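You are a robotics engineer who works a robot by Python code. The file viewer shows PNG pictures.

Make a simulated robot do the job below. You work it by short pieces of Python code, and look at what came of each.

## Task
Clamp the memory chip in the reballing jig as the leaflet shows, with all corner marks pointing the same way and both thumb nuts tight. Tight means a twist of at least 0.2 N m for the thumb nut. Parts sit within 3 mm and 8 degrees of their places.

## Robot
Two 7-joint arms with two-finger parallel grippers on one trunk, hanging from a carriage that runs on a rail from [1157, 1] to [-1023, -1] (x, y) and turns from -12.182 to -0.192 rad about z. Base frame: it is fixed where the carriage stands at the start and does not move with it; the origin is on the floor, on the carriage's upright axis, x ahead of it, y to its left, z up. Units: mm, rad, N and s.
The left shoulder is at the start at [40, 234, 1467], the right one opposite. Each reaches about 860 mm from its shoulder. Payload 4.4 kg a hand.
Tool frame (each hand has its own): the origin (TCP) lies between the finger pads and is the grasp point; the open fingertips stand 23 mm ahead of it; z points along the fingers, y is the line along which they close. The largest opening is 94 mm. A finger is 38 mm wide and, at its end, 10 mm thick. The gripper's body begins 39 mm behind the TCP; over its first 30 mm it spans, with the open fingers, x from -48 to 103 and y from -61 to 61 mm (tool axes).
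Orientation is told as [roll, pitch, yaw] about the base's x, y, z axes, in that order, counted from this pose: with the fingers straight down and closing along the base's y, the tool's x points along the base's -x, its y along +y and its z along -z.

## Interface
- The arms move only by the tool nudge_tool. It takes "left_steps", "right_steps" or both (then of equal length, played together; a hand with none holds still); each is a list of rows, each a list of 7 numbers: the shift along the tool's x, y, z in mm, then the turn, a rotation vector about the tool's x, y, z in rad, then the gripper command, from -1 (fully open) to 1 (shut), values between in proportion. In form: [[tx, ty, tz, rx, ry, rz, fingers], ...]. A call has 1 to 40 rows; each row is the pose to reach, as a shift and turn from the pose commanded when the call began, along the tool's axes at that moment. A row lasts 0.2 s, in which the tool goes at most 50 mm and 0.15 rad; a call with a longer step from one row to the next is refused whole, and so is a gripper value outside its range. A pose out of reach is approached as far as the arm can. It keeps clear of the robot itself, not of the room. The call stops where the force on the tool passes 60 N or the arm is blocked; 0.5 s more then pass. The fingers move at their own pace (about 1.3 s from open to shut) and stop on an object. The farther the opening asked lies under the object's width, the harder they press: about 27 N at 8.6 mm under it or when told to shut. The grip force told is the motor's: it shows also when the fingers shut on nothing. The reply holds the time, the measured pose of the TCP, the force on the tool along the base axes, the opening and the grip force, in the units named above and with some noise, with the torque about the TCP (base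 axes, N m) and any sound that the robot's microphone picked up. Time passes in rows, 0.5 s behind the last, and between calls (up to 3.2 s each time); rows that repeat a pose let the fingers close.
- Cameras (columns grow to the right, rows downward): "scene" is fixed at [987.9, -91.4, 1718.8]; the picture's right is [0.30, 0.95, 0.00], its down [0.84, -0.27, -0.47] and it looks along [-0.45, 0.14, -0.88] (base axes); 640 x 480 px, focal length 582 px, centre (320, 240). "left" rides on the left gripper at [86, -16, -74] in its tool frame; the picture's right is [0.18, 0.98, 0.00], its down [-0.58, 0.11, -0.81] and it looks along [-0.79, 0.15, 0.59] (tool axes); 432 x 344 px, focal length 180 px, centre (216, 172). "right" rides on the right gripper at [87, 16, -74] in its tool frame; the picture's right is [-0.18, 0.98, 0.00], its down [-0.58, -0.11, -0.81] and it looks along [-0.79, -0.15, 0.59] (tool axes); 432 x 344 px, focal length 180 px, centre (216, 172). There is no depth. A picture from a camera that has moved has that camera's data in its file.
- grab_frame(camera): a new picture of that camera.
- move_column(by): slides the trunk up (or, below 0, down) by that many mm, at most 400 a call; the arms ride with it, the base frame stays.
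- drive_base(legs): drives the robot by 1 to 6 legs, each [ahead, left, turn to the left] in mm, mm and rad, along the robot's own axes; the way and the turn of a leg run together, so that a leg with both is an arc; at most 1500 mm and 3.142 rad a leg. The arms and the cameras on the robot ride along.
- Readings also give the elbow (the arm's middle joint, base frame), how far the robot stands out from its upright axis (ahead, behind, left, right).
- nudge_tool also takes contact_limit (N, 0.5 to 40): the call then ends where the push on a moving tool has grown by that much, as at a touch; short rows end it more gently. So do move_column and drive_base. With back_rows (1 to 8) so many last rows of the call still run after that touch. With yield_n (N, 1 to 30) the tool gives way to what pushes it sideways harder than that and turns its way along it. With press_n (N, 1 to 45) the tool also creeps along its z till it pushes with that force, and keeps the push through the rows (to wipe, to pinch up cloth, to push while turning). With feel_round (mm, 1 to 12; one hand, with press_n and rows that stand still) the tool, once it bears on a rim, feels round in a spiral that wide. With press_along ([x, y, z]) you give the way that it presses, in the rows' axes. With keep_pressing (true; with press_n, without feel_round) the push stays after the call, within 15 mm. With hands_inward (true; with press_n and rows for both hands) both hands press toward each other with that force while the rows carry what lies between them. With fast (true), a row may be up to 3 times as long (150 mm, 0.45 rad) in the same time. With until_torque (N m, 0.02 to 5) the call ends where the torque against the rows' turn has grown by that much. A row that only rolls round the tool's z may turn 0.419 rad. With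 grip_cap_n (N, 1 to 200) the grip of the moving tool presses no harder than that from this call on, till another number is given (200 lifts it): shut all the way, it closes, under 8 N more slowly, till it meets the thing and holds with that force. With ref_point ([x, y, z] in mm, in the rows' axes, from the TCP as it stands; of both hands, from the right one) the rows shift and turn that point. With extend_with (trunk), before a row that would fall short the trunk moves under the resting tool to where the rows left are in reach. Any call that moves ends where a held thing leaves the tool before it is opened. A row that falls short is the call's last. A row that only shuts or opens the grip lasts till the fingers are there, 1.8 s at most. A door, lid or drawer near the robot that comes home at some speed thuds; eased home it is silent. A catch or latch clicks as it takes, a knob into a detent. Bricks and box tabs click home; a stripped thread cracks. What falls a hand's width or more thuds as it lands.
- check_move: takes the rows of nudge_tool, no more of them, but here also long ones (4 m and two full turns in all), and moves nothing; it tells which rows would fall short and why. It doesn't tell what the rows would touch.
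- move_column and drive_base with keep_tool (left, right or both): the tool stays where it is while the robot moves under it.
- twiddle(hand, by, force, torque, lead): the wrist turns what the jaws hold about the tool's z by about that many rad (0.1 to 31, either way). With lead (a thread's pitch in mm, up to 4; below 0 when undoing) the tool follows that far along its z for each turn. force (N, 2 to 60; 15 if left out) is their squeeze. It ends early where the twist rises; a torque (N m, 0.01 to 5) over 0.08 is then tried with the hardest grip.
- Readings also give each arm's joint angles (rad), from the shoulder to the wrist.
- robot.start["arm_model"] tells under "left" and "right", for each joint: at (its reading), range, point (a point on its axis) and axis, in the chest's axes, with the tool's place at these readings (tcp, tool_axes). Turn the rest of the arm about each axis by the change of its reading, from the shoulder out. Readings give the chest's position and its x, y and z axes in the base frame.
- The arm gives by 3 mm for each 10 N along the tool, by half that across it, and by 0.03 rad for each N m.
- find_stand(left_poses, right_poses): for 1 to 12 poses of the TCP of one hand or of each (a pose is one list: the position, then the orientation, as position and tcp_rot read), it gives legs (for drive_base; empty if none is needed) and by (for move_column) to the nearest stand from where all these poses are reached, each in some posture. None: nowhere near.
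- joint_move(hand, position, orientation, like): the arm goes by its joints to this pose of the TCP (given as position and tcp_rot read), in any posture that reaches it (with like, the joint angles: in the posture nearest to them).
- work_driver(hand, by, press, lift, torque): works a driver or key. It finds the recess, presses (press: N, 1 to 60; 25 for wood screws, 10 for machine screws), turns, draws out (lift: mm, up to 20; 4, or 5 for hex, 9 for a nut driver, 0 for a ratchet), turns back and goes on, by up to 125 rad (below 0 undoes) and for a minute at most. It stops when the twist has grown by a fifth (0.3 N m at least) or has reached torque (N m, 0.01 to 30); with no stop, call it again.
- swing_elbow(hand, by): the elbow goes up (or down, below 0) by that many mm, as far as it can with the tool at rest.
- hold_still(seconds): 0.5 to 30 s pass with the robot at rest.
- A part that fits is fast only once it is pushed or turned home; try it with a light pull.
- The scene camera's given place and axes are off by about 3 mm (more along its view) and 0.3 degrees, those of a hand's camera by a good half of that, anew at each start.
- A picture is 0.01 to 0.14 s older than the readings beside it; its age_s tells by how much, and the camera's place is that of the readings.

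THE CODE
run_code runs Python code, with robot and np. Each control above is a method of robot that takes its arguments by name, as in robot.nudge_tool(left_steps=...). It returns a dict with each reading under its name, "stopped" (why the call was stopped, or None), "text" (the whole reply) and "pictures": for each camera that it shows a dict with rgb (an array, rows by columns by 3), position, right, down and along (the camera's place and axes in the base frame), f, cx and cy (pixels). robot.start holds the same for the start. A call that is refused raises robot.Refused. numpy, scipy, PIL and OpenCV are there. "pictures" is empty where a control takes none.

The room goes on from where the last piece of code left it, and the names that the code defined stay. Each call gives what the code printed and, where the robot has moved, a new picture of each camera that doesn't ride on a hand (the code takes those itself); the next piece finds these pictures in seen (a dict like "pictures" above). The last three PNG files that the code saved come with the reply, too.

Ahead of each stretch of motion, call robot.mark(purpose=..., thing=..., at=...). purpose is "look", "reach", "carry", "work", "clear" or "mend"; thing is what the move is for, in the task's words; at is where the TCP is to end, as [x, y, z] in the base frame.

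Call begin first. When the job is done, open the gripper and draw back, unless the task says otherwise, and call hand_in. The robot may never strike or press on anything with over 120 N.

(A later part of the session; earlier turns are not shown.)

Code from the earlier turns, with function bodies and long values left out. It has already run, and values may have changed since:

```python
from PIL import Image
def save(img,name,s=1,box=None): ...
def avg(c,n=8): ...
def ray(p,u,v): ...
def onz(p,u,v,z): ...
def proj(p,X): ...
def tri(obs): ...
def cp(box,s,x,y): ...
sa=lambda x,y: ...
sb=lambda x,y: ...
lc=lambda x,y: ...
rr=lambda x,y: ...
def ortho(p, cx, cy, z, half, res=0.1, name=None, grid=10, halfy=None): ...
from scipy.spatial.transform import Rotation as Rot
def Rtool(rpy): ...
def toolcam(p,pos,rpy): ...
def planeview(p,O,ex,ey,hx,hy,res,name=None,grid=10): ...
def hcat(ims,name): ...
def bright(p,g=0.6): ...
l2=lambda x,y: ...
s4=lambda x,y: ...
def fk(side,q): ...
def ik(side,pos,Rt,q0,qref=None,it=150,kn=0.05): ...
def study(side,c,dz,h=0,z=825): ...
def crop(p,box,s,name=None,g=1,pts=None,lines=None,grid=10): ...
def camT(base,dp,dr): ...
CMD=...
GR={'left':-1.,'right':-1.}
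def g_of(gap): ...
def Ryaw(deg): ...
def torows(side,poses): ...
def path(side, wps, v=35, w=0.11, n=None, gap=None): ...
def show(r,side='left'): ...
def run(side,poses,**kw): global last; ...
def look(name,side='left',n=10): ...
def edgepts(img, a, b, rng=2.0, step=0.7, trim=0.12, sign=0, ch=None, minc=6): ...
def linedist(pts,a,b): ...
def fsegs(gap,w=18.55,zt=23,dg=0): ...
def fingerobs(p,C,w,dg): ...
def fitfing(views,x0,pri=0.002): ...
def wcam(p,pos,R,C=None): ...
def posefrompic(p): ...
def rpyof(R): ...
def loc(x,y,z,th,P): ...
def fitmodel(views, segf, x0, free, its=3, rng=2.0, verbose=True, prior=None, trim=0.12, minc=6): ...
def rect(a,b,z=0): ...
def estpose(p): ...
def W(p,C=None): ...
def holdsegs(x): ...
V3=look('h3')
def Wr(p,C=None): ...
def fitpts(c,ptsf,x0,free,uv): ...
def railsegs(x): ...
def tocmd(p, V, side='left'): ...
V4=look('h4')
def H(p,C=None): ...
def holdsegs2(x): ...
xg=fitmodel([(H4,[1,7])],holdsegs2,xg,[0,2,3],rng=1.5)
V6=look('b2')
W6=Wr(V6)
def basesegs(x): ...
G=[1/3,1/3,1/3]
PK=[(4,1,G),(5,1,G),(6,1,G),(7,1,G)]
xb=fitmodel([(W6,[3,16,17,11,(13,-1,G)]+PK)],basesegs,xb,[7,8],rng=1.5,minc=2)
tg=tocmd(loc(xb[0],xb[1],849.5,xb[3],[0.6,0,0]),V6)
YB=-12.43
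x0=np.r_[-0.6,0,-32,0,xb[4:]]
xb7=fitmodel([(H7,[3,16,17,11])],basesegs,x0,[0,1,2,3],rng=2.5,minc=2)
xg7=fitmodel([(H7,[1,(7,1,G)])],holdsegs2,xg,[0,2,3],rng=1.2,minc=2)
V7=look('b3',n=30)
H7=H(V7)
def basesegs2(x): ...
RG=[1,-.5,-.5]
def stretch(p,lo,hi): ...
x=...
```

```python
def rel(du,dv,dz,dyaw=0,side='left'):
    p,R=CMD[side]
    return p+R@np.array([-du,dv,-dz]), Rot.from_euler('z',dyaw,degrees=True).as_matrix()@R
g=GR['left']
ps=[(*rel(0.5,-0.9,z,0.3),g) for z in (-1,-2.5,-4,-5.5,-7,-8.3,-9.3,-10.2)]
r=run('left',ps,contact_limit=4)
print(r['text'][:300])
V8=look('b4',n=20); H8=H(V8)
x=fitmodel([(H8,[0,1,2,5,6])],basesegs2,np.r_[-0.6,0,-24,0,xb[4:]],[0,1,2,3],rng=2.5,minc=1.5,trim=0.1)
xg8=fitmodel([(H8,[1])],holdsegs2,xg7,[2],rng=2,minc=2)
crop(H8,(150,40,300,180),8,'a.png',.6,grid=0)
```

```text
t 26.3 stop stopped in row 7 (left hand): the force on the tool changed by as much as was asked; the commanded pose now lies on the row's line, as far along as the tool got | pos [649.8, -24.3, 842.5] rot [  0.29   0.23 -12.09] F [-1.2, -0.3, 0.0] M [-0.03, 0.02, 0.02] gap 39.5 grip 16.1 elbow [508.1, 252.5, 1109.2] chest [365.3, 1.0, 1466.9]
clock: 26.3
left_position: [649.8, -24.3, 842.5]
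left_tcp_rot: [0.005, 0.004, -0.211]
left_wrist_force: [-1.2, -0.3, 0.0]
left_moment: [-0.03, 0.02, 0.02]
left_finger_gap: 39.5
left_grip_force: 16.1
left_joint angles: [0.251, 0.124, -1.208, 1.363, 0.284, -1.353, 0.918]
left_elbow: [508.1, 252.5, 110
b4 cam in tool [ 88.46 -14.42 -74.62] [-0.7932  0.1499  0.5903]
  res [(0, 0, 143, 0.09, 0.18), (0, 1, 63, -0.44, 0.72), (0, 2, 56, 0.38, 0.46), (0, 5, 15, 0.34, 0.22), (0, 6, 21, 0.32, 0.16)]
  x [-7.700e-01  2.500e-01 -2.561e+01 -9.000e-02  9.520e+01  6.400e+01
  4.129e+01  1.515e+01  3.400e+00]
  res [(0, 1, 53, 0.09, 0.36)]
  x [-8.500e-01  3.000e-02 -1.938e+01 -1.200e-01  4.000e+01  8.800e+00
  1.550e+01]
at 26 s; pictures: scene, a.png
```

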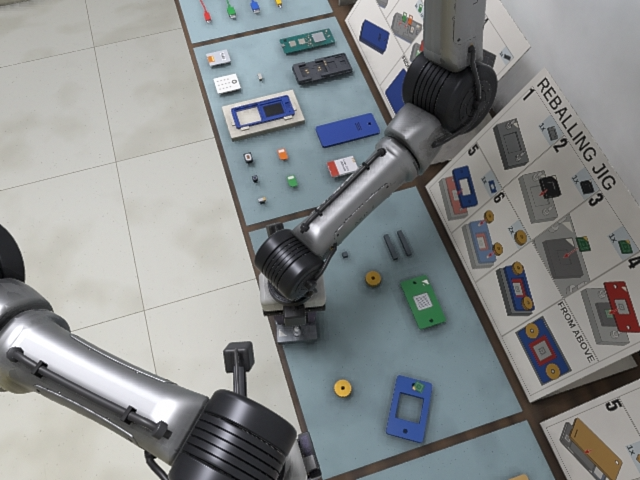

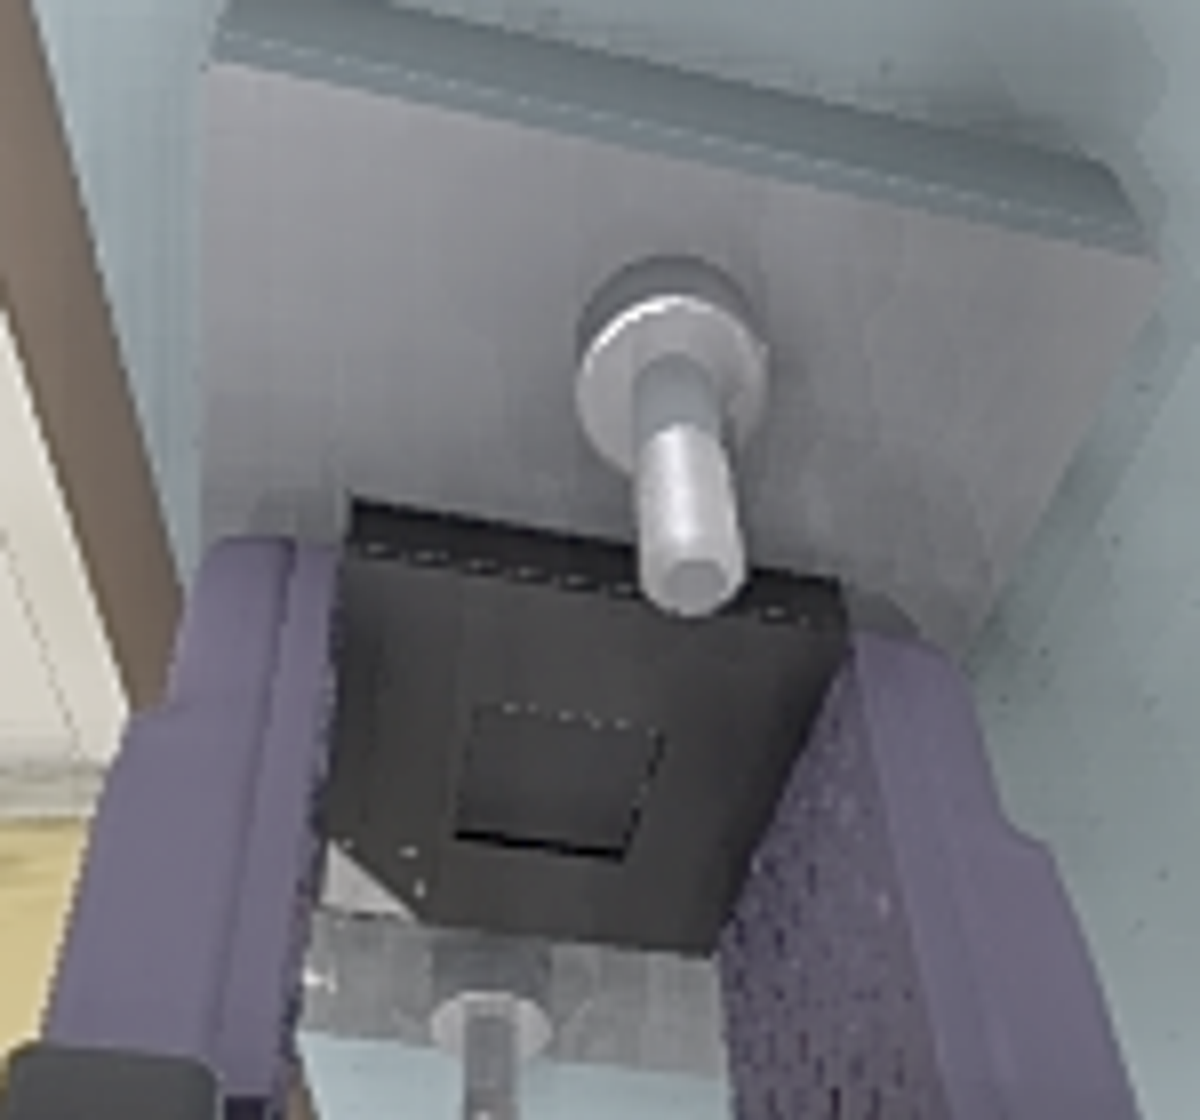

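```python
robot.mark(purpose='clear',thing='black chip holder',at=[650,-24,885])
p0,Rr=CMD['left']
ps=[(p0,Rr,g_of(47))]*3+[(p0+[0,0,z],Rr,g_of(47)) for z in (4,14,28,42)]
r=run('left',ps)
V9=look('b5',n=20); W9=Wr(V9)
crop(W9,(150,10,300,150),8,'a.png',.6,grid=0)
S2=avg('scene',10); S2.update(cx=319.5,cy=239.5)
ortho(S2,840,105,809,60,0.12,'b.png',10)
```

```text
t 28.3 stop None | pos [649.3, -21.6, 884.7] rot [  0.29   0.11 -12.09] F [-0.3, -0.2, 0.7] M [0.0, -0.03, 0.01] gap 47.3 grip 0.1 elbow [507.8, 264.4, 1109.5] chest [365.3, 1.0, 1466.9]
b5 cam in tool [ 87.22 -15.2  -76.2 ] [-0.7914  0.1513  0.5923]
at 28 s; pictures: scene, a.png, b.png
```

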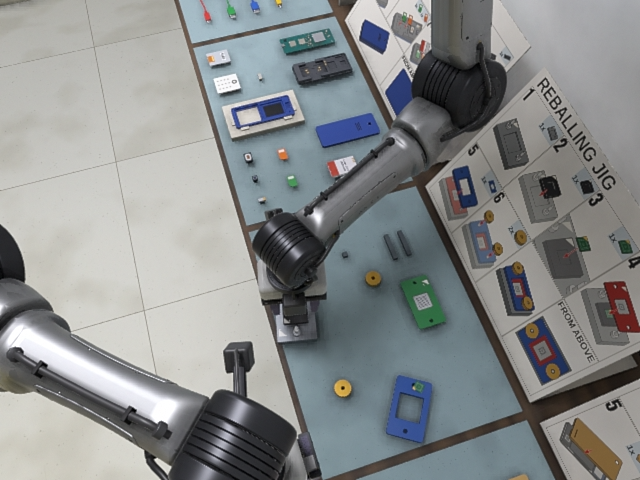

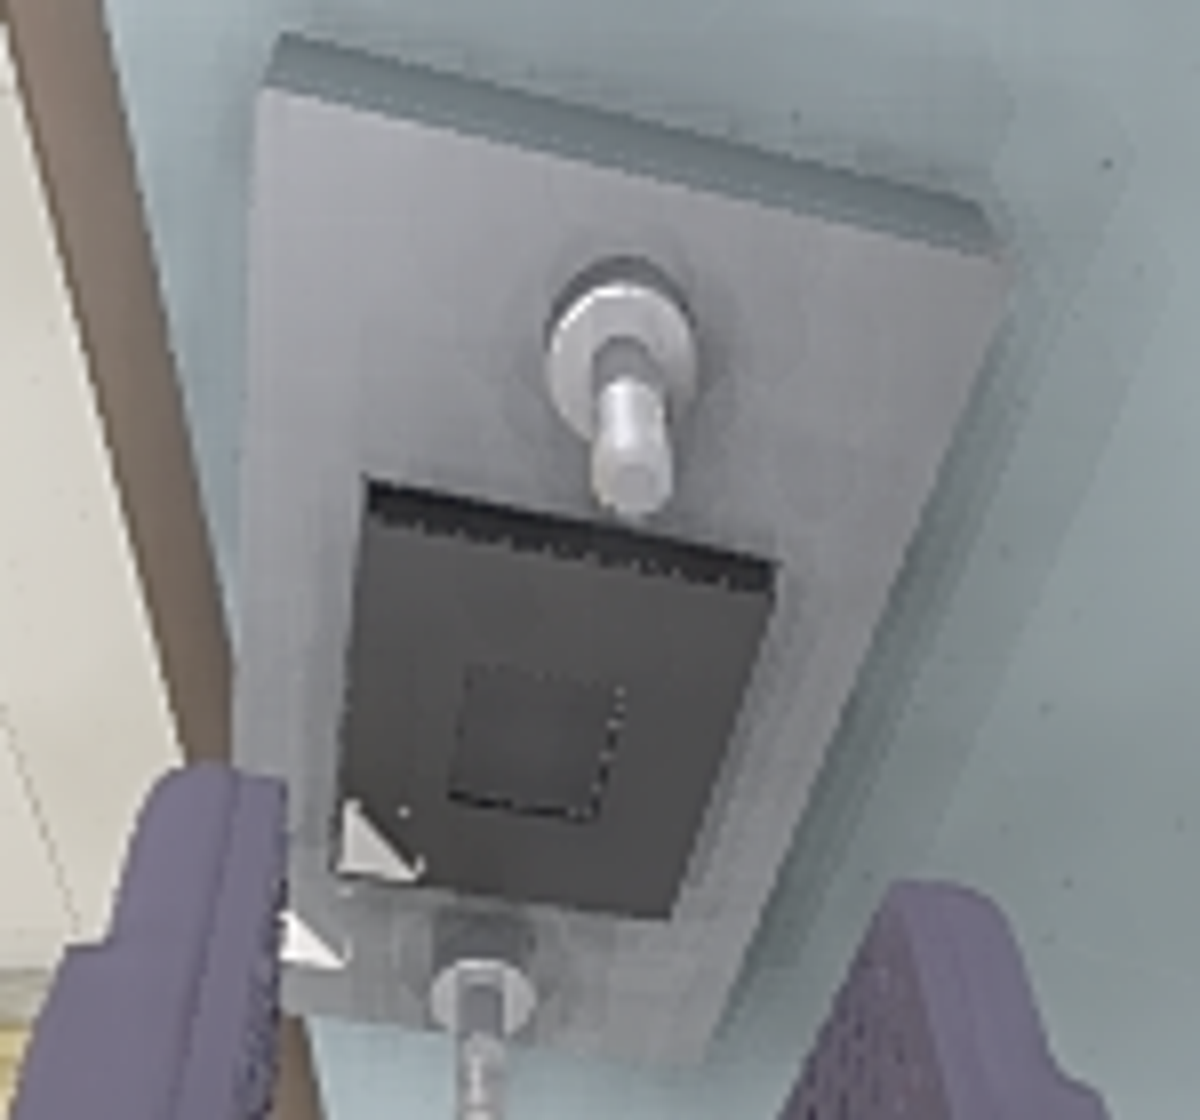

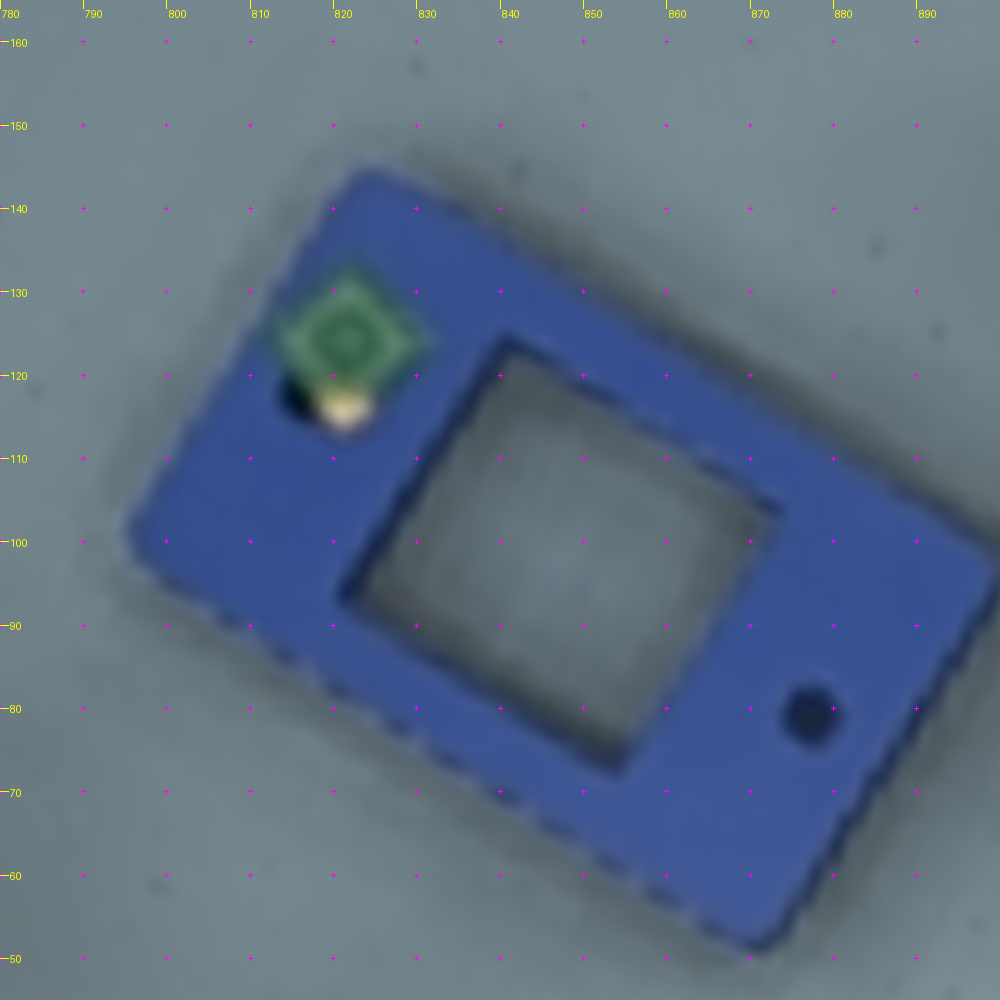

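```python
robot.mark(purpose='reach',thing='memory chip',at=[822,126.5,832])
ps=path('left',[((735,50,888),Ryaw(-30)),((822,126.5,856),Ryaw(-48))],v=35,gap=24)
print(robot.check_move(left_steps=torows('left',ps))['text'])
r=run('left',ps)
V10=look('c1',n=24); H10=H(V10)
crop(H10,(150,40,300,180),8,'a.png',.7,grid=0)
ortho(bright(H10,.8),0,0,-47,20,0.04,'b.png',5)
```

```text
every row is in reach
t 30.8 stop None | pos [820.8, 128.5, 857.0] rot [ -0.06  -0.17 -48.36] F [0.2, -1.1, 0.5] M [0.02, -0.03, -0.01] gap 23.4 grip 0.1 elbow [607.1, 329.2, 1165.9] chest [365.2, 1.0, 1466.8]
c1 cam in tool [ 86.67 -14.88 -74.35] [-0.7929  0.1486  0.591 ]
at 31 s; pictures: scene, a.png, b.png
```

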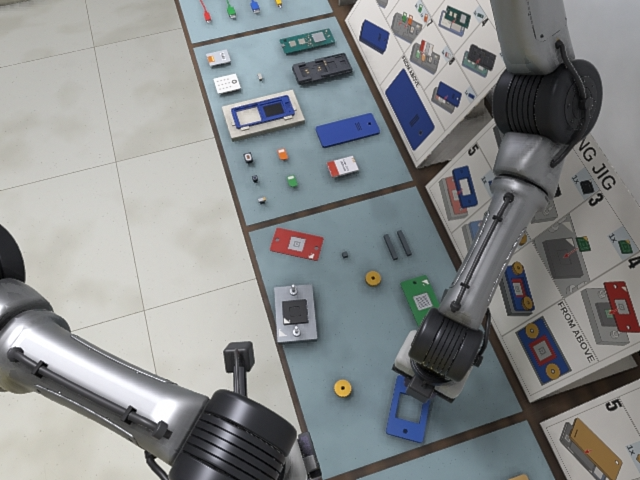

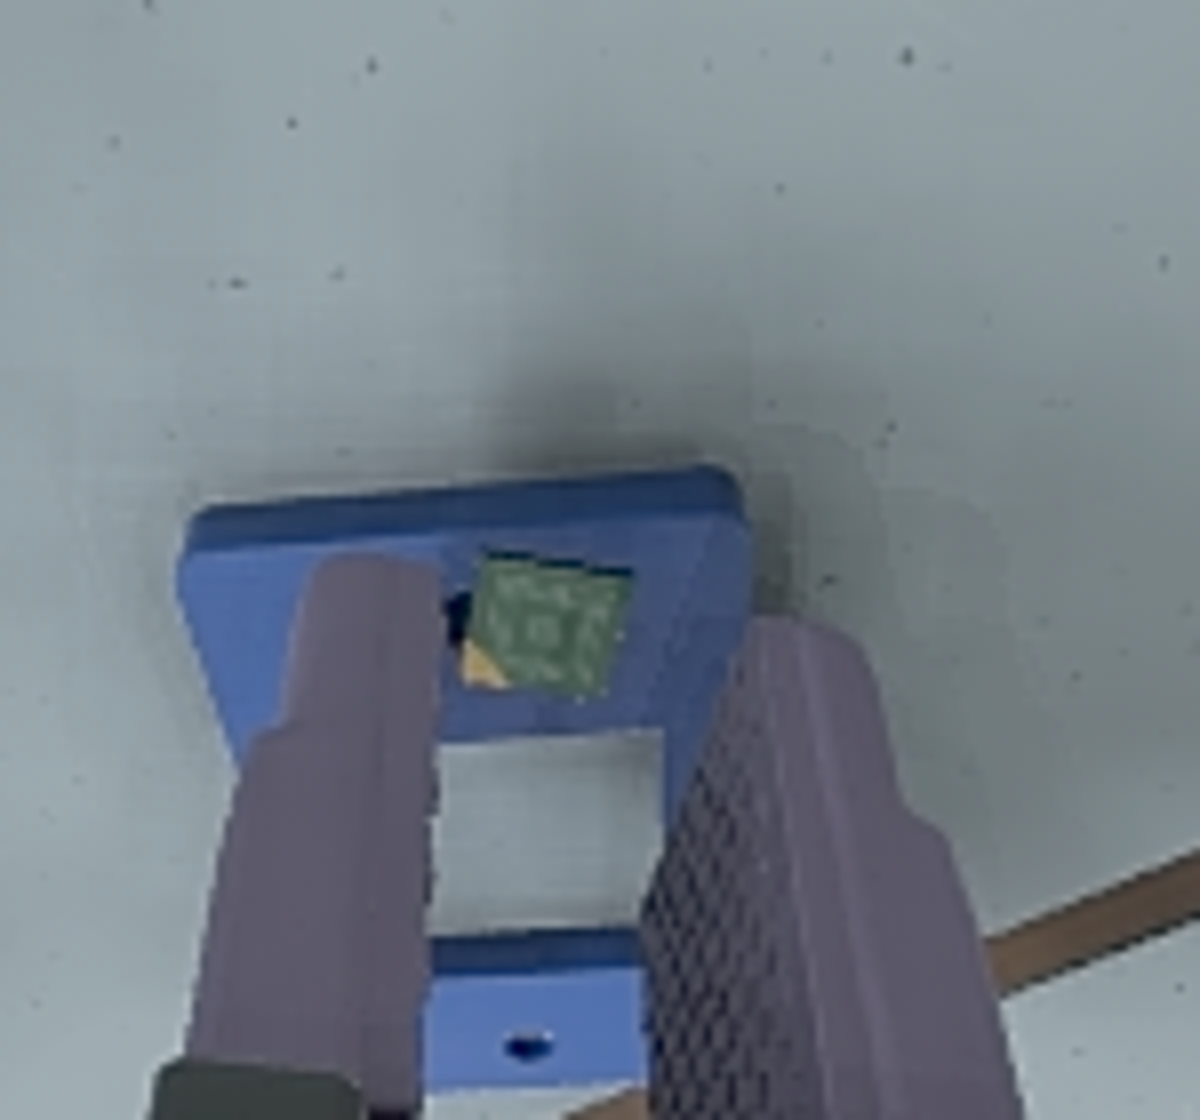

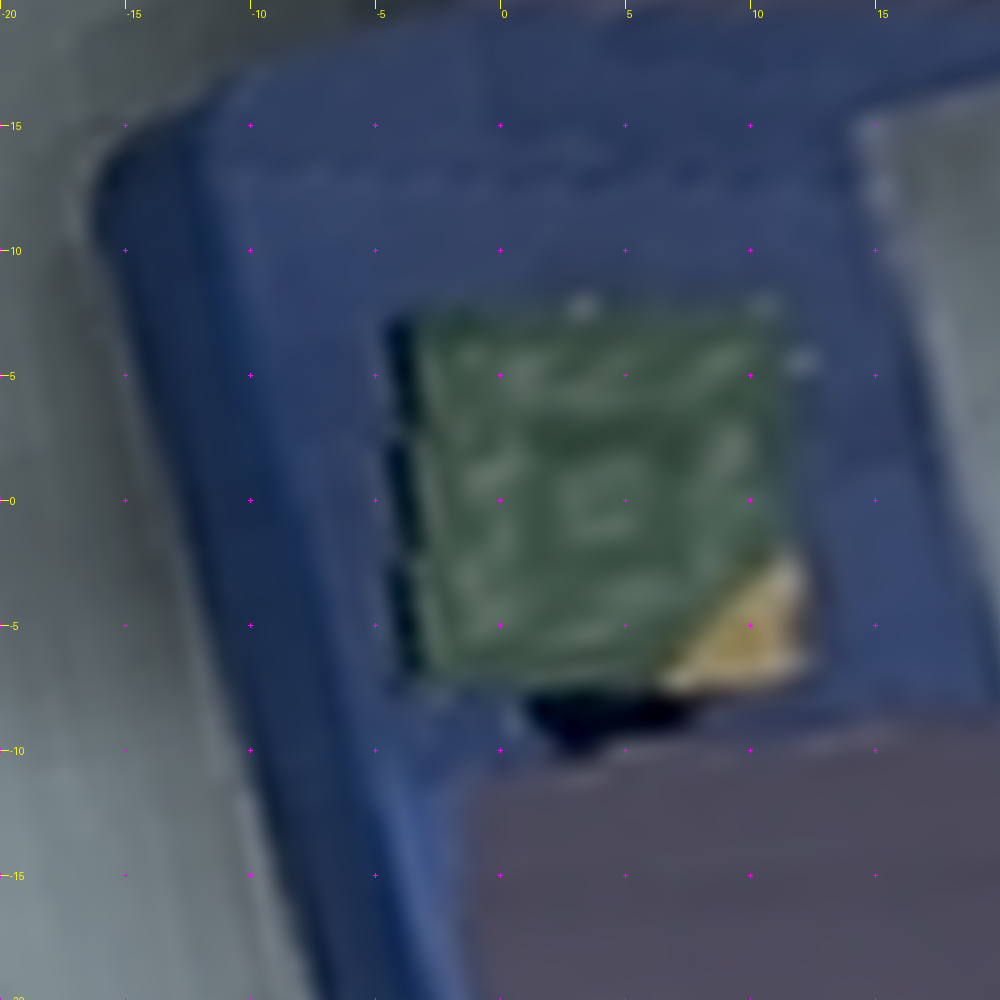

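```python
def framesegs(x): # x,y,z,th,a,b,win,h
    return loc(*x[:4],rect(x[4],x[5])+rect(x[6],x[6])+rect(x[4],x[5],-x[7]))
xs=fitmodel([(S2,[0,2,3,5,6,1])],framesegs,[847.5,98,808,-32,90,54,38,6],[0,1,3,4,5,6],rng=1.5)
xs=fitmodel([(S2,[8,2,3,5,6,9])],framesegs,[847.5,98,808,-32,90,54,38,6],[0,1,3,4,5,6],rng=1.5)
xsb=fitmodel([(S2,[0,1,2,3])],basesegs,np.r_[648.3,-25.5,818,-12.4,xb[4:]],[0,1,3,4,5],rng=1.5,minc=2)
def frameH(x):
    a,b,w,h=x[4:8]
    return loc(*x[:4],[((-a/2,22,0),(-a/2,-22,0)),((-a/2,22,-h),(-a/2,-22,-h)),((-w/2,17,0),(-w/2,-4,0)),((w/2,-17,0),(w/2,5,0)),((a/2,-12,0),(a/2,14,0)),((-42,-b/2,0),(-18,-b/2,0)),((-42,b/2,0),(-28,b/2,0)),((w/2,-17,-h),(w/2,5,-h)),((-w/2,w/2,0),(-5,w/2,0))])
def frp(x):
    a,b,w,h=x[4:8]; return loc(*x[:4],[(-w/2,w/2,0),(36,0,0),(-36,0,0)])
c8=lambda x,y:cp((150,40),8,x,y)
x=fitpts(H10,frp,[38,1,-49,16,90,54,38,6],[0,1,2,3],[c8(664,728),c8(528,1047),c8(462,620)])
xfr=fitmodel([(H10,[0,1,2,3,4,5,6,7,8])],frameH,x,[0,1,2,3,7,6,5],rng=2,minc=3)
crop(H10,(150,80,290,190),8,'a.png',.7,lines=[proj(H10,s) for s in frameH(xfr)])
```

```text
res [(0, 0, 64, -0.01, 0.3), (0, 2, 65, 0.0, 0.2), (0, 3, 39, 0.1, 0.17), (0, 5, 28, 0.11, 0.28), (0, 6, 27, -0.58, 0.54), (0, 1, 41, -0.1, 0.31)]
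  x [846.84  98.24 808.   -32.65  91.55  56.56  39.33   6.  ]
  res [(0, 8, 63, -0.09, 0.3), (0, 2, 64, 0.09, 0.2), (0, 3, 39, 0.09, 0.17), (0, 5, 28, 0.22, 0.27), (0, 6, 24, -0.36, 0.47), (0, 9, 41, -0.17, 0.3)]
  x [846.46  98.62 808.   -32.59  90.4   56.2   40.04   6.  ]
  res [(0, 0, 53, -0.07, 0.59), (0, 1, 43, 0.0, 0.17), (0, 2, 43, 0.03, 0.57), (0, 3, 33, -0.06, 0.78)]
  x [648.13 -26.15 818.   -11.17  95.64  64.64  41.29  15.15   3.4 ]
  pts [ 37.51   1.74 -45.87  16.17  90.    54.    38.     6.  ] 0.64
  res [(0, 0, 64, -0.1, 0.21), (0, 1, 62, 0.0, 0.16), (0, 2, 26, 0.18, 0.23), (0, 3, 20, 0.12, 0.35), (0, 4, 24, 0.07, 0.17), (0, 5, 26, -0.15, 0.18), (0, 6, 16, -0.21, 0.37), (0, 7, 20, 0.11, 0.17), (0, 8, 13, 0.28, 0.08)]
  x [ 36.38   1.06 -44.5   14.96  90.    54.75  38.9    7.27]
at 31 s; pictures: a.png
```

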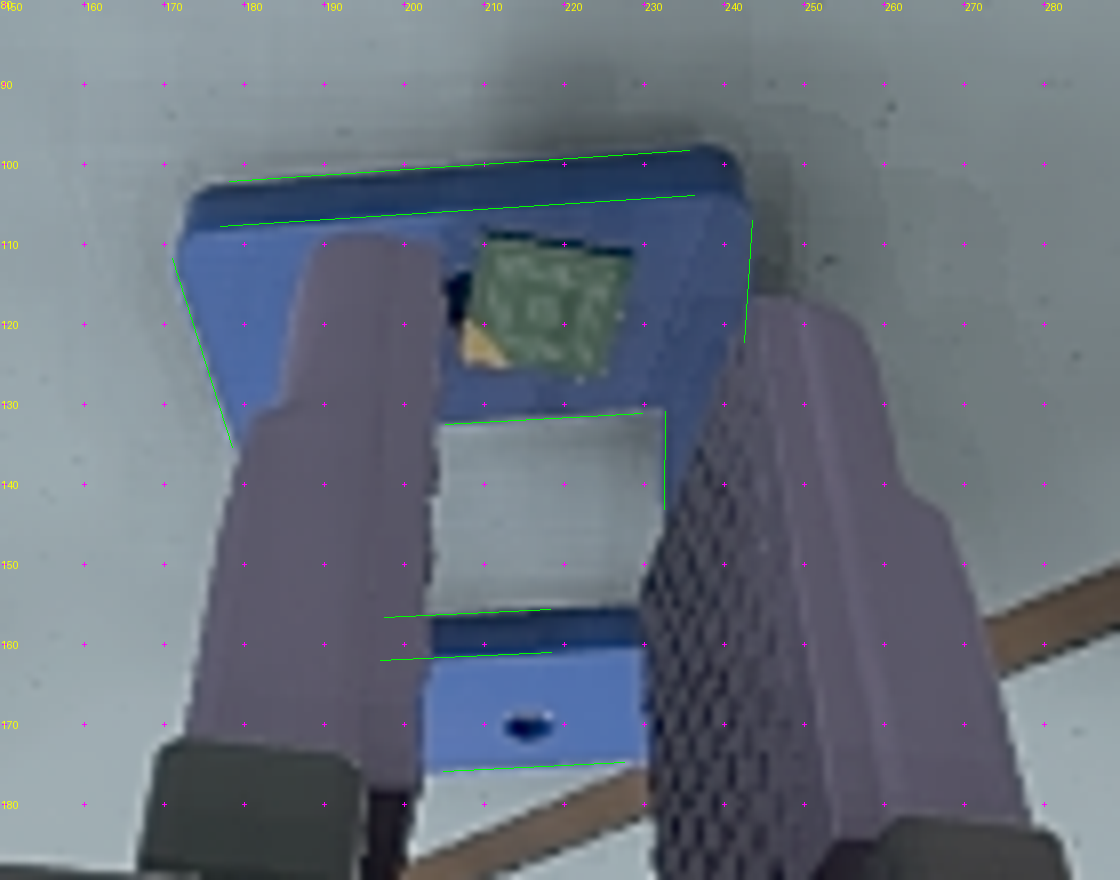

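```python
xfr=fitmodel([(H10,[0,1,2,3,4,5,6,7,8])],frameH,np.r_[39,1.4,-47,15,92,56,40,7.5],[0,1,2,3,7,6],rng=2,minc=3)
def chipsegs(x): # x,y,ztop,th,side,h
    return loc(*x[:4],rect(x[4],x[4])+rect(x[4],x[4],-x[5]))
GB=[0,1,-1]
xc=fitmodel([(H10,[(0,0,GB),(1,0,GB),(2,0,GB),(3,-1,[0,1,0])])],chipsegs,[3.5,0,xfr[2]+1.2,1,14.5,1.2],[0,1,3,4],rng=1.5,minc=2)
xc=fitmodel([(H10,[(7,1,[0,0,1])])],chipsegs,xc,[5],rng=1.2,minc=2)
crop(H10,(200,100,238,134),28,'a.png',.7,lines=[proj(H10,s) for s in chipsegs(xc)],grid=0)
ims=[]
xh3h=fitmodel([(H(V3),[0,1,2,7])],holdsegs,[-8.5,4.1,-34,0,40,8.8,15.5],[0,1,2,3,5],rng=1.5)
for V,x in ((V3,xh3h),(V4,xg7),(V7,xg7),(V8,xg7)):
    c,s=np.cos(np.radians(x[3])),np.sin(np.radians(x[3]))
    q=H(V); m=q['rgb'][125:140,215:225].mean()
    ims.append(planeview(stretch(q,m*0.4,m*1.6),x[:3],[c,s,0],[-s,c,0],11,11,0.04,None,2))
o=Image.new('RGB',(1100,1100))
for i,im in enumerate(ims): o.paste(im,(550*(i%2),550*(i//2)))
o.save('b.png')
```

```text
res [(0, 0, 63, -0.1, 0.21), (0, 1, 61, 0.01, 0.16), (0, 2, 26, 0.17, 0.22), (0, 3, 19, 0.13, 0.24), (0, 4, 24, 0.04, 0.16), (0, 5, 26, -0.16, 0.17), (0, 6, 15, -0.28, 0.38), (0, 7, 20, 0.12, 0.18), (0, 8, 13, 0.34, 0.05)]
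  x [ 39.11   1.52 -47.14  14.96  92.    56.    39.78   7.43]
  res [(0, 0, 17, 0.0, 0.13), (0, 1, 19, -0.1, 0.16), (0, 2, 17, 0.1, 0.08), (0, 3, 21, -0.1, 0.23)]
  x [  3.49  -0.07 -45.94   0.25  15.03   1.2 ]
  res [(0, 7, 21, 0.0, 0.2)]
  x [  3.49  -0.07 -45.94   0.25  15.03   1.56]
  res [(0, 0, 47, 0.05, 0.36), (0, 1, 53, 0.08, 0.36), (0, 2, 53, 0.0, 0.11), (0, 7, 65, 0.01, 0.16)]
  x [ -8.48   4.21 -34.    -0.2   40.     8.86  15.5 ]
at 31 s; pictures: a.png, b.png
```

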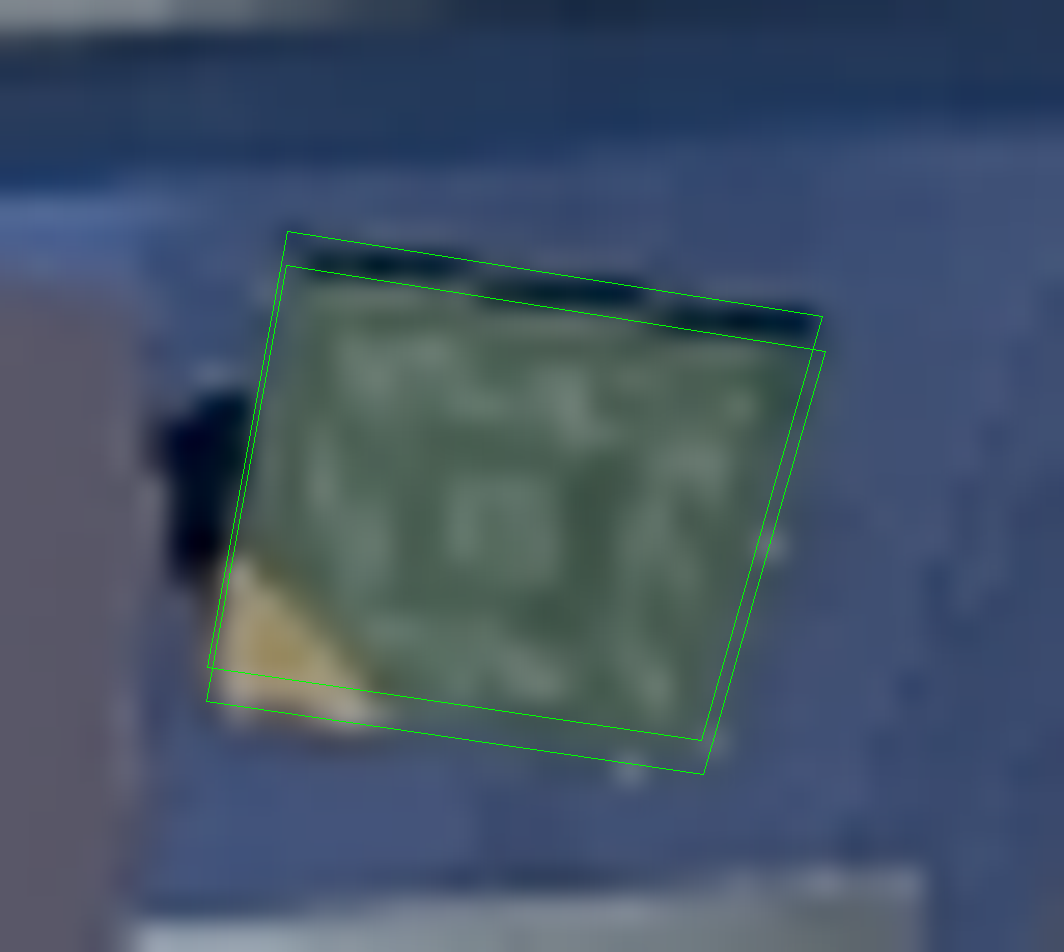

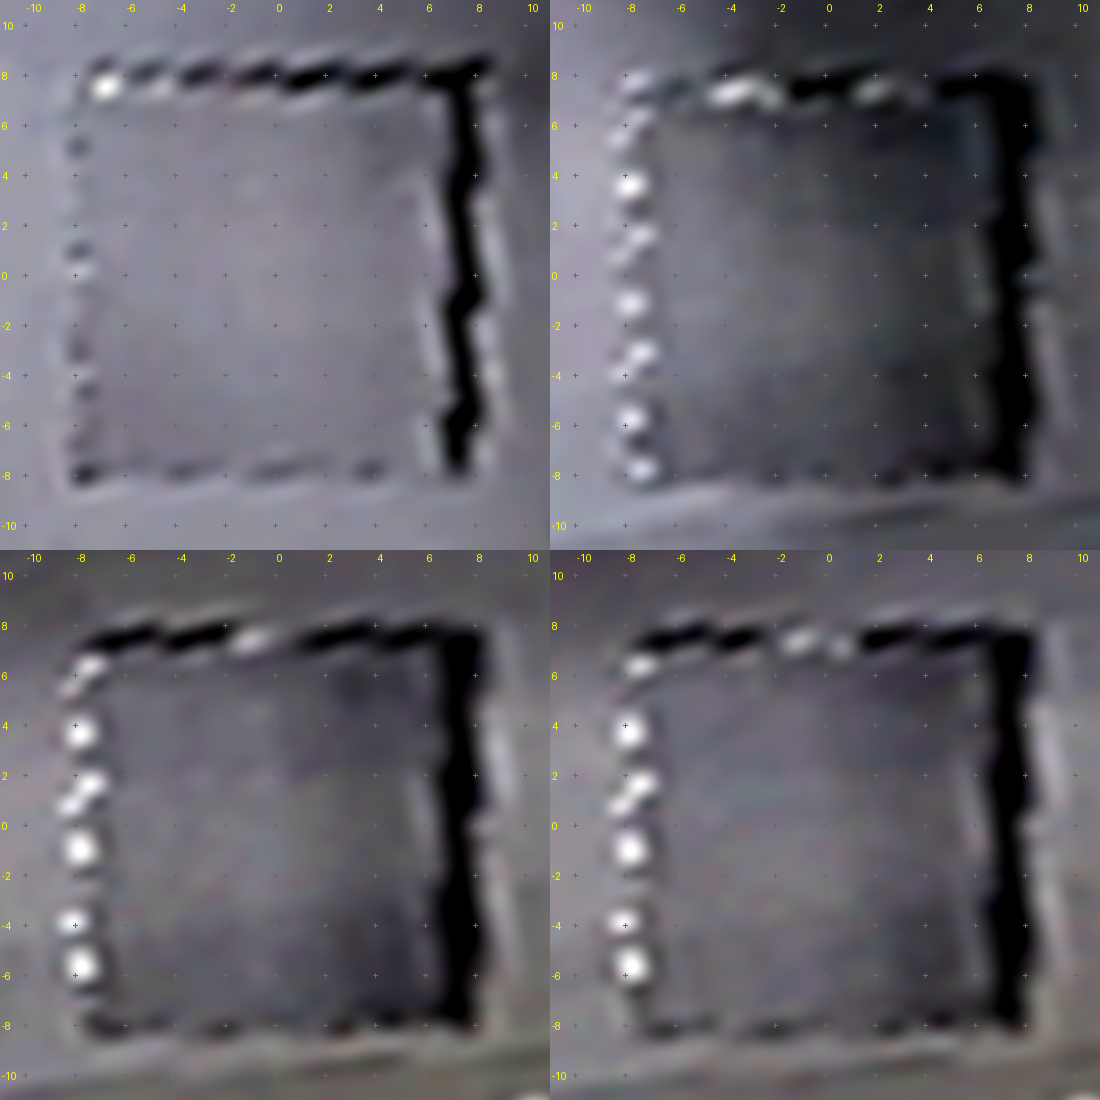

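```python
pA,RA=rel(3.5,-0.07,0,0.25)
ps=path('left',[(pA+[0,0,-10],RA),(pA+[0,0,-21],RA)],v=10,gap=20)
r=run('left',ps)
V11=look('c2',n=24); H11=H(V11)
xfr2=fitmodel([(H11,[0,1,2,3,4,7])],frameH,np.r_[35.6,1.4,-26.1,14.7,xfr[4:]],[0,1,2,3],rng=2,minc=3,prior=lambda z:[(z[1]-1.4)/1])
xc2=fitmodel([(H11,[(0,0,GB),(1,0,GB),(2,0,GB),(3,-1,[0,1,0])])],chipsegs,[0,0,xfr2[2]+1.2,0,15,1.2],[0,1,3,4],rng=2,minc=2)
crop(H11,(165,90,275,185),10,'a.png',.7,lines=[proj(H11,s) for s in chipsegs(xc2)[:4]]+[proj(H11,s) for s in frameH(xfr2)],grid=0)
```

```text
t 32.1 stop None | pos [824.1, 124.3, 834.7] rot [ -0.11  -0.17 -47.84] F [0.5, -0.4, 0.1] M [-0.03, -0.03, 0.01] gap 20.5 grip 0.1 elbow [609.9, 308.5, 1163.2] chest [365.3, 0.9, 1466.8]
c2 cam in tool [ 86.99 -16.02 -74.73] [-0.7919  0.1499  0.5919]
  res [(0, 0, 49, -0.32, 0.53), (0, 1, 69, -0.02, 0.49), (0, 2, 29, 0.37, 0.2), (0, 3, 20, 0.02, 0.39), (0, 4, 26, 0.02, 0.44), (0, 7, 17, 0.02, 0.23)]
  x [ 33.74   1.4  -26.41  14.11  92.    56.    39.78   7.43]
  res [(0, 0, 17, -0.03, 0.21), (0, 1, 21, 0.02, 0.2), (0, 2, 17, -0.0, 0.13), (0, 3, 20, -0.04, 0.19)]
  x [ -1.76   0.26 -25.21   1.11  14.9    1.2 ]
at 32 s; pictures: scene, a.png
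```

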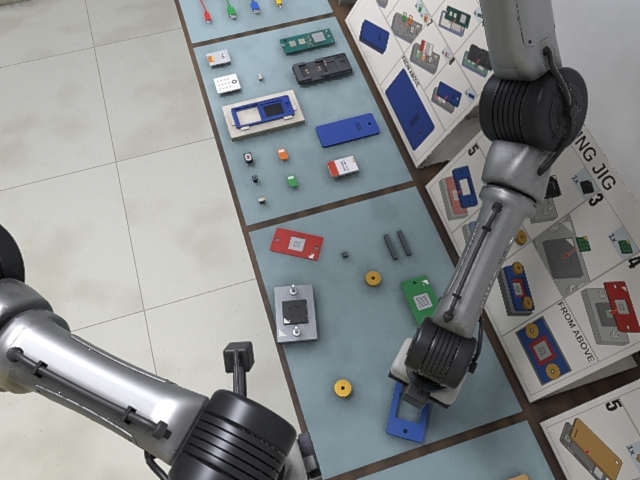

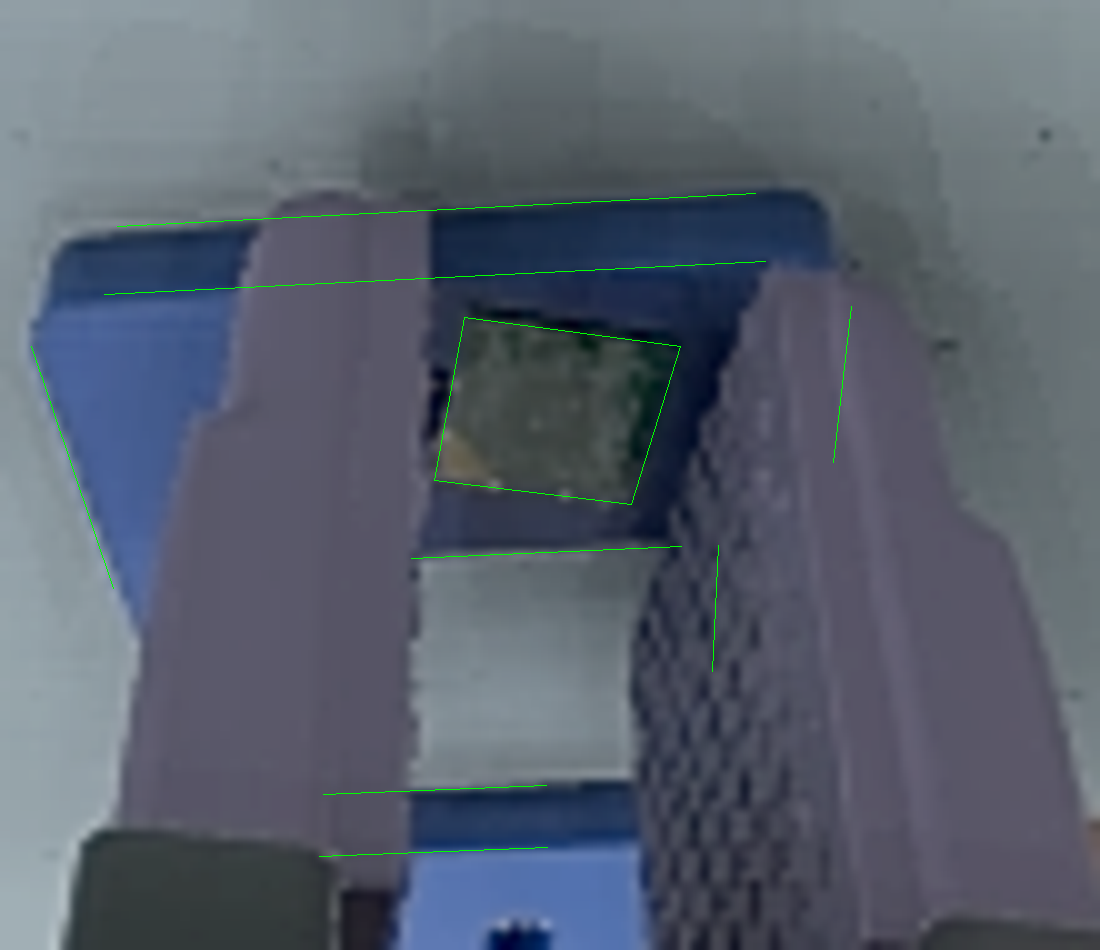

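```python
g=GR['left']
ps=[(*rel(0,0.2,z,0.3),g) for z in (-1,-1.8,-2.4,-3,-3.6,-4.2,-4.8,-5.4)]
r=run('left',ps,contact_limit=2)
V12=look('c3',n=24); H12=H(V12)
def frameH2(x):
    a,b,w,h=x[4:8]
    return loc(*x[:4],[((-a/2,15,0),(-a/2,2,0)),((-a/2,20,-h),(-a/2,3,-h)),((-w/2,10,0),(-w/2,-4,0)),((w/2,-16,0),(w/2,3,0)),((a/2,-14,0),(a/2,6,0)),((-42,-b/2,0),(-18,-b/2,0)),((-a/2,-13,-h),(-a/2,-23,-h)),((w/2,-16,-h),(w/2,3,-h)),((-a/2,-13,0),(-a/2,-23,0))])
for V,z in ((V11,-26.3),(V12,-23)):
    xf3=fitmodel([(H(V),[0,1,2,3,5,6,7,8])],frameH2,np.r_[33.7,1.4,z,14.6,xfr[4:]],[0,1,2,3],rng=2,minc=3)
crop(H12,(165,90,275,185),10,'a.png',.7,lines=[proj(H12,s) for s in frameH2(xf3)],grid=0)
```

```text
t 33.6 stop stopped in row 5 (left hand): the force on the tool changed by as much as was asked; the commanded pose now lies on the row's line, as far along as the tool got | pos [823.8, 126.2, 833.6] rot [ -0.11  -0.06 -47.73] F [0.0, 0.3, 0.3] M [0.03, -0.01, -0.02] gap 20.5 grip 0.1 elbow [607.2, 309.1, 1160.6] chest [365.3, 1.0, 1466.7]
c3 cam in tool [ 85.64 -16.69 -74.55] [-0.7946  0.1489  0.5886]
  res [(0, 0, 21, -0.12, 0.51), (0, 1, 26, -0.02, 0.16), (0, 2, 19, 0.41, 0.14), (0, 3, 17, 0.07, 0.3), (0, 5, 27, -0.0, 0.09), (0, 6, 15, 0.1, 0.16), (0, 7, 16, 0.07, 0.29), (0, 8, 15, -0.1, 0.16)]
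  x [ 34.21   1.98 -26.95  15.06  92.    56.    39.78   7.43]
  res [(0, 0, 15, -0.69, 0.62), (0, 1, 27, 0.03, 0.11), (0, 2, 19, 0.35, 0.19), (0, 3, 21, 0.29, 0.47), (0, 5, 27, 0.0, 0.13), (0, 6, 15, 0.01, 0.15), (0, 7, 16, -0.07, 0.12), (0, 8, 16, -0.0, 0.14)]
  x [ 34.92   1.66 -24.7   15.07  92.    56.    39.78   7.43]
at 34 s; pictures: scene, a.png
```

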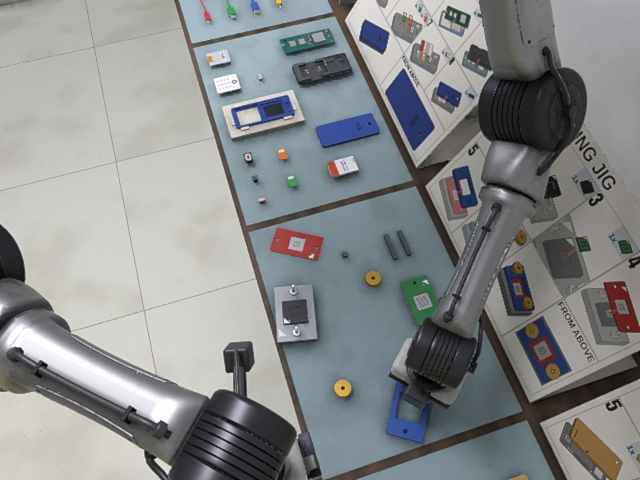

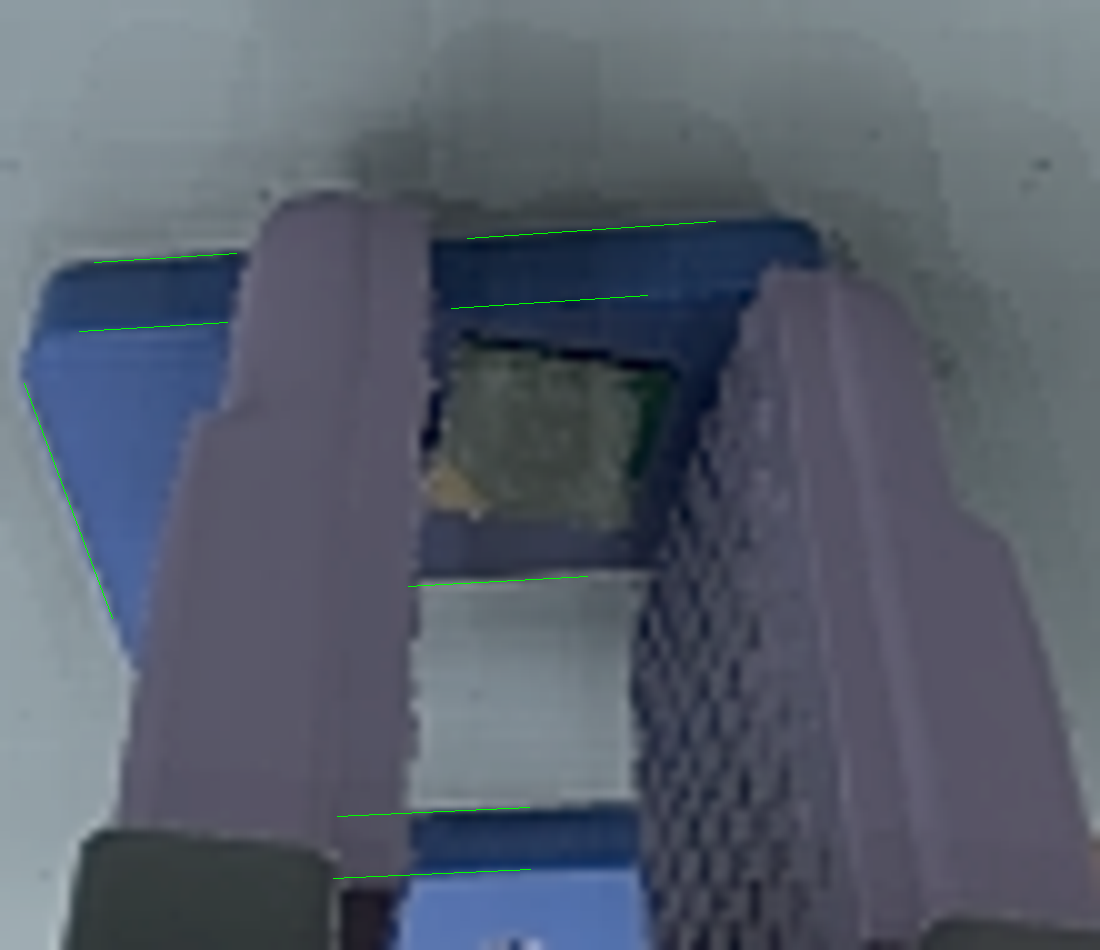

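```python
p0,Rr=CMD['left']; g=GR['left']
ps=[(p0,Rr,g)]*4+[(p0,Rr,1.0)]*5
r=run('left',ps,press_n=2,grip_cap_n=8)
print(r['text'][:200])
V13=look('c4',n=24); H13=H(V13)
xf3=fitmodel([(H13,[1,2,3,5,6,7,8])],frameH2,np.r_[35,1.6,-24.4,15,xfr[4:]],[0,1,2,3],rng=2,minc=3)
crop(H13,(165,90,275,185),10,'a.png',.6,lines=[proj(H13,s) for s in frameH2(xf3)],grid=0)
```

```text
t 36.4 stop None | pos [824.0, 125.7, 833.5] rot [ -0.06   0.11 -47.61] F [-2.0, 0.4, 3.7] M [0.1, 0.0, 0.02] gap 14.3 grip 8.1 elbow [608.2, 305.8, 1160.1] chest [365.3, 1.0, 1466.8]
clock: 36.4
left_position: [824.0, 125.7, 833.5]
left_tcp_rot: [-0.001, 0.002, -0.831]
left_wrist_force: [-2.0, 0.4, 3.7]
left_mean force: [-0.56, -0.14, 1.7]
left_moment: [0.1, 0.0, 0.02]
left_finger
c4 cam in tool [ 85.99 -15.95 -74.71] [-0.7941  0.1478  0.5896]
  res [(0, 1, 27, -0.08, 0.1), (0, 2, 15, 0.54, 0.2), (0, 3, 16, 0.64, 0.81), (0, 5, 27, -0.0, 0.12), (0, 6, 15, 0.12, 0.13), (0, 7, 9, 0.18, 0.62), (0, 8, 16, -0.0, 0.11)]
  x [ 34.23   1.77 -24.36  15.31  92.    56.    39.78   7.43]
at 36 s; pictures: scene, a.png
```

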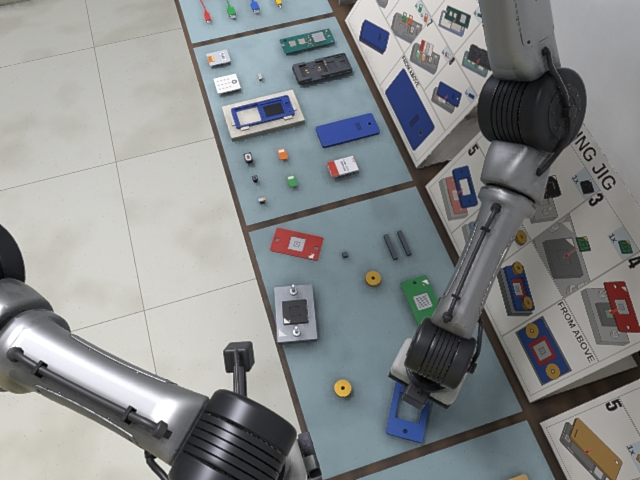

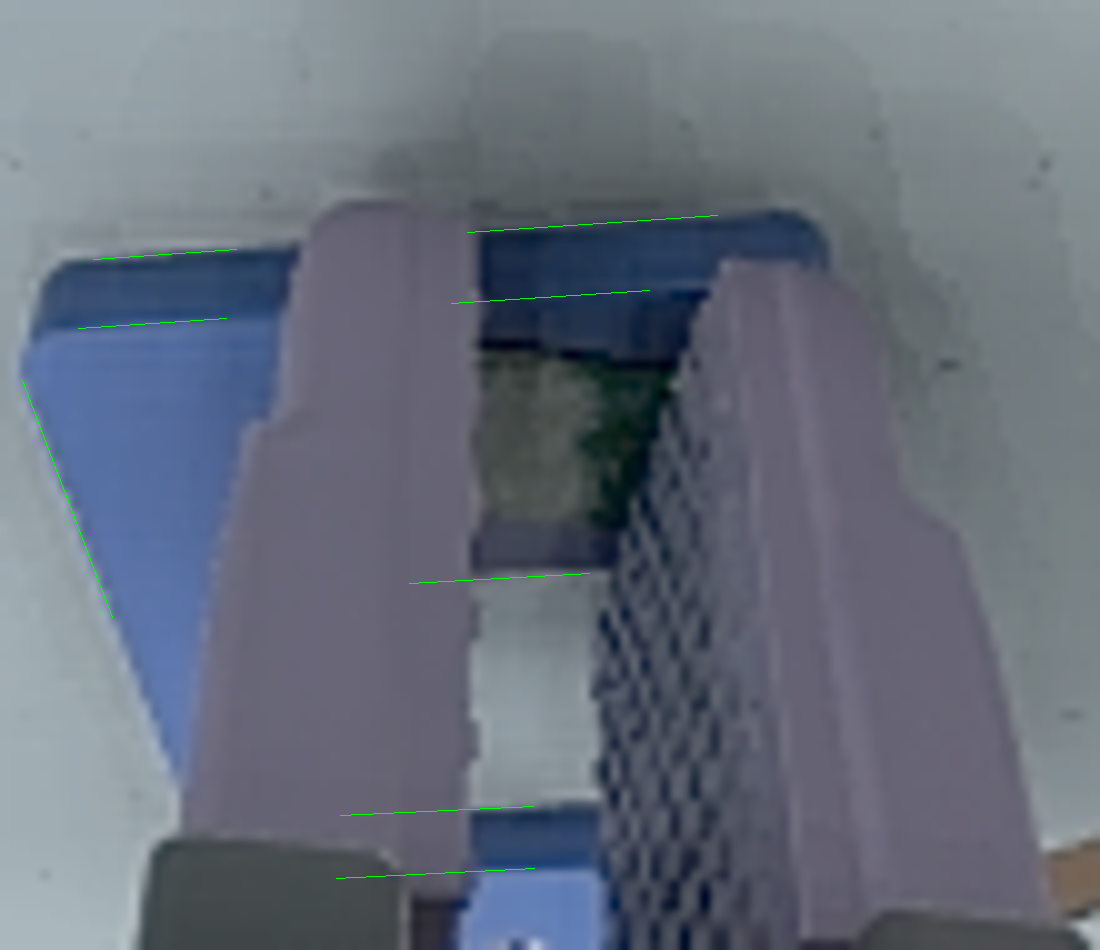

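```python
robot.mark(purpose='carry',thing='memory chip',at=[650,-23,847.5])
p0,Rr=CMD['left']
ps=path('left',[(p0+[0,0,14],Rr),((770,80,885),Ryaw(-38)),((680,0,890),Ryaw(-18)),((650.2,-23.2,880),Ryaw(-12.3))],v=32)
ps=[(p0+[0,0,2],Rr,1.0)]+ps
r=run('left',ps)
V14=look('c5',n=30); H14=H(V14)
crop(H14,(150,10,300,170),7,'a.png',.6,grid=0)
crop(H14,(190,100,250,155),18,'b.png',.5,grid=0)
```

```text
t 39.3 stop None | pos [650.3, -22.9, 878.4] rot [ -0.11  -0.29 -12.15] F [1.0, 0.7, 0.5] M [0.02, 0.02, 0.02] gap 14.3 grip 7.6 elbow [504.9, 261.4, 1109.0] chest [365.4, 1.1, 1466.8]
c5 cam in tool [ 86.24 -16.44 -75.4 ] [-0.7934  0.1479  0.5906]
at 39 s; pictures: scene, a.png, b.png
```

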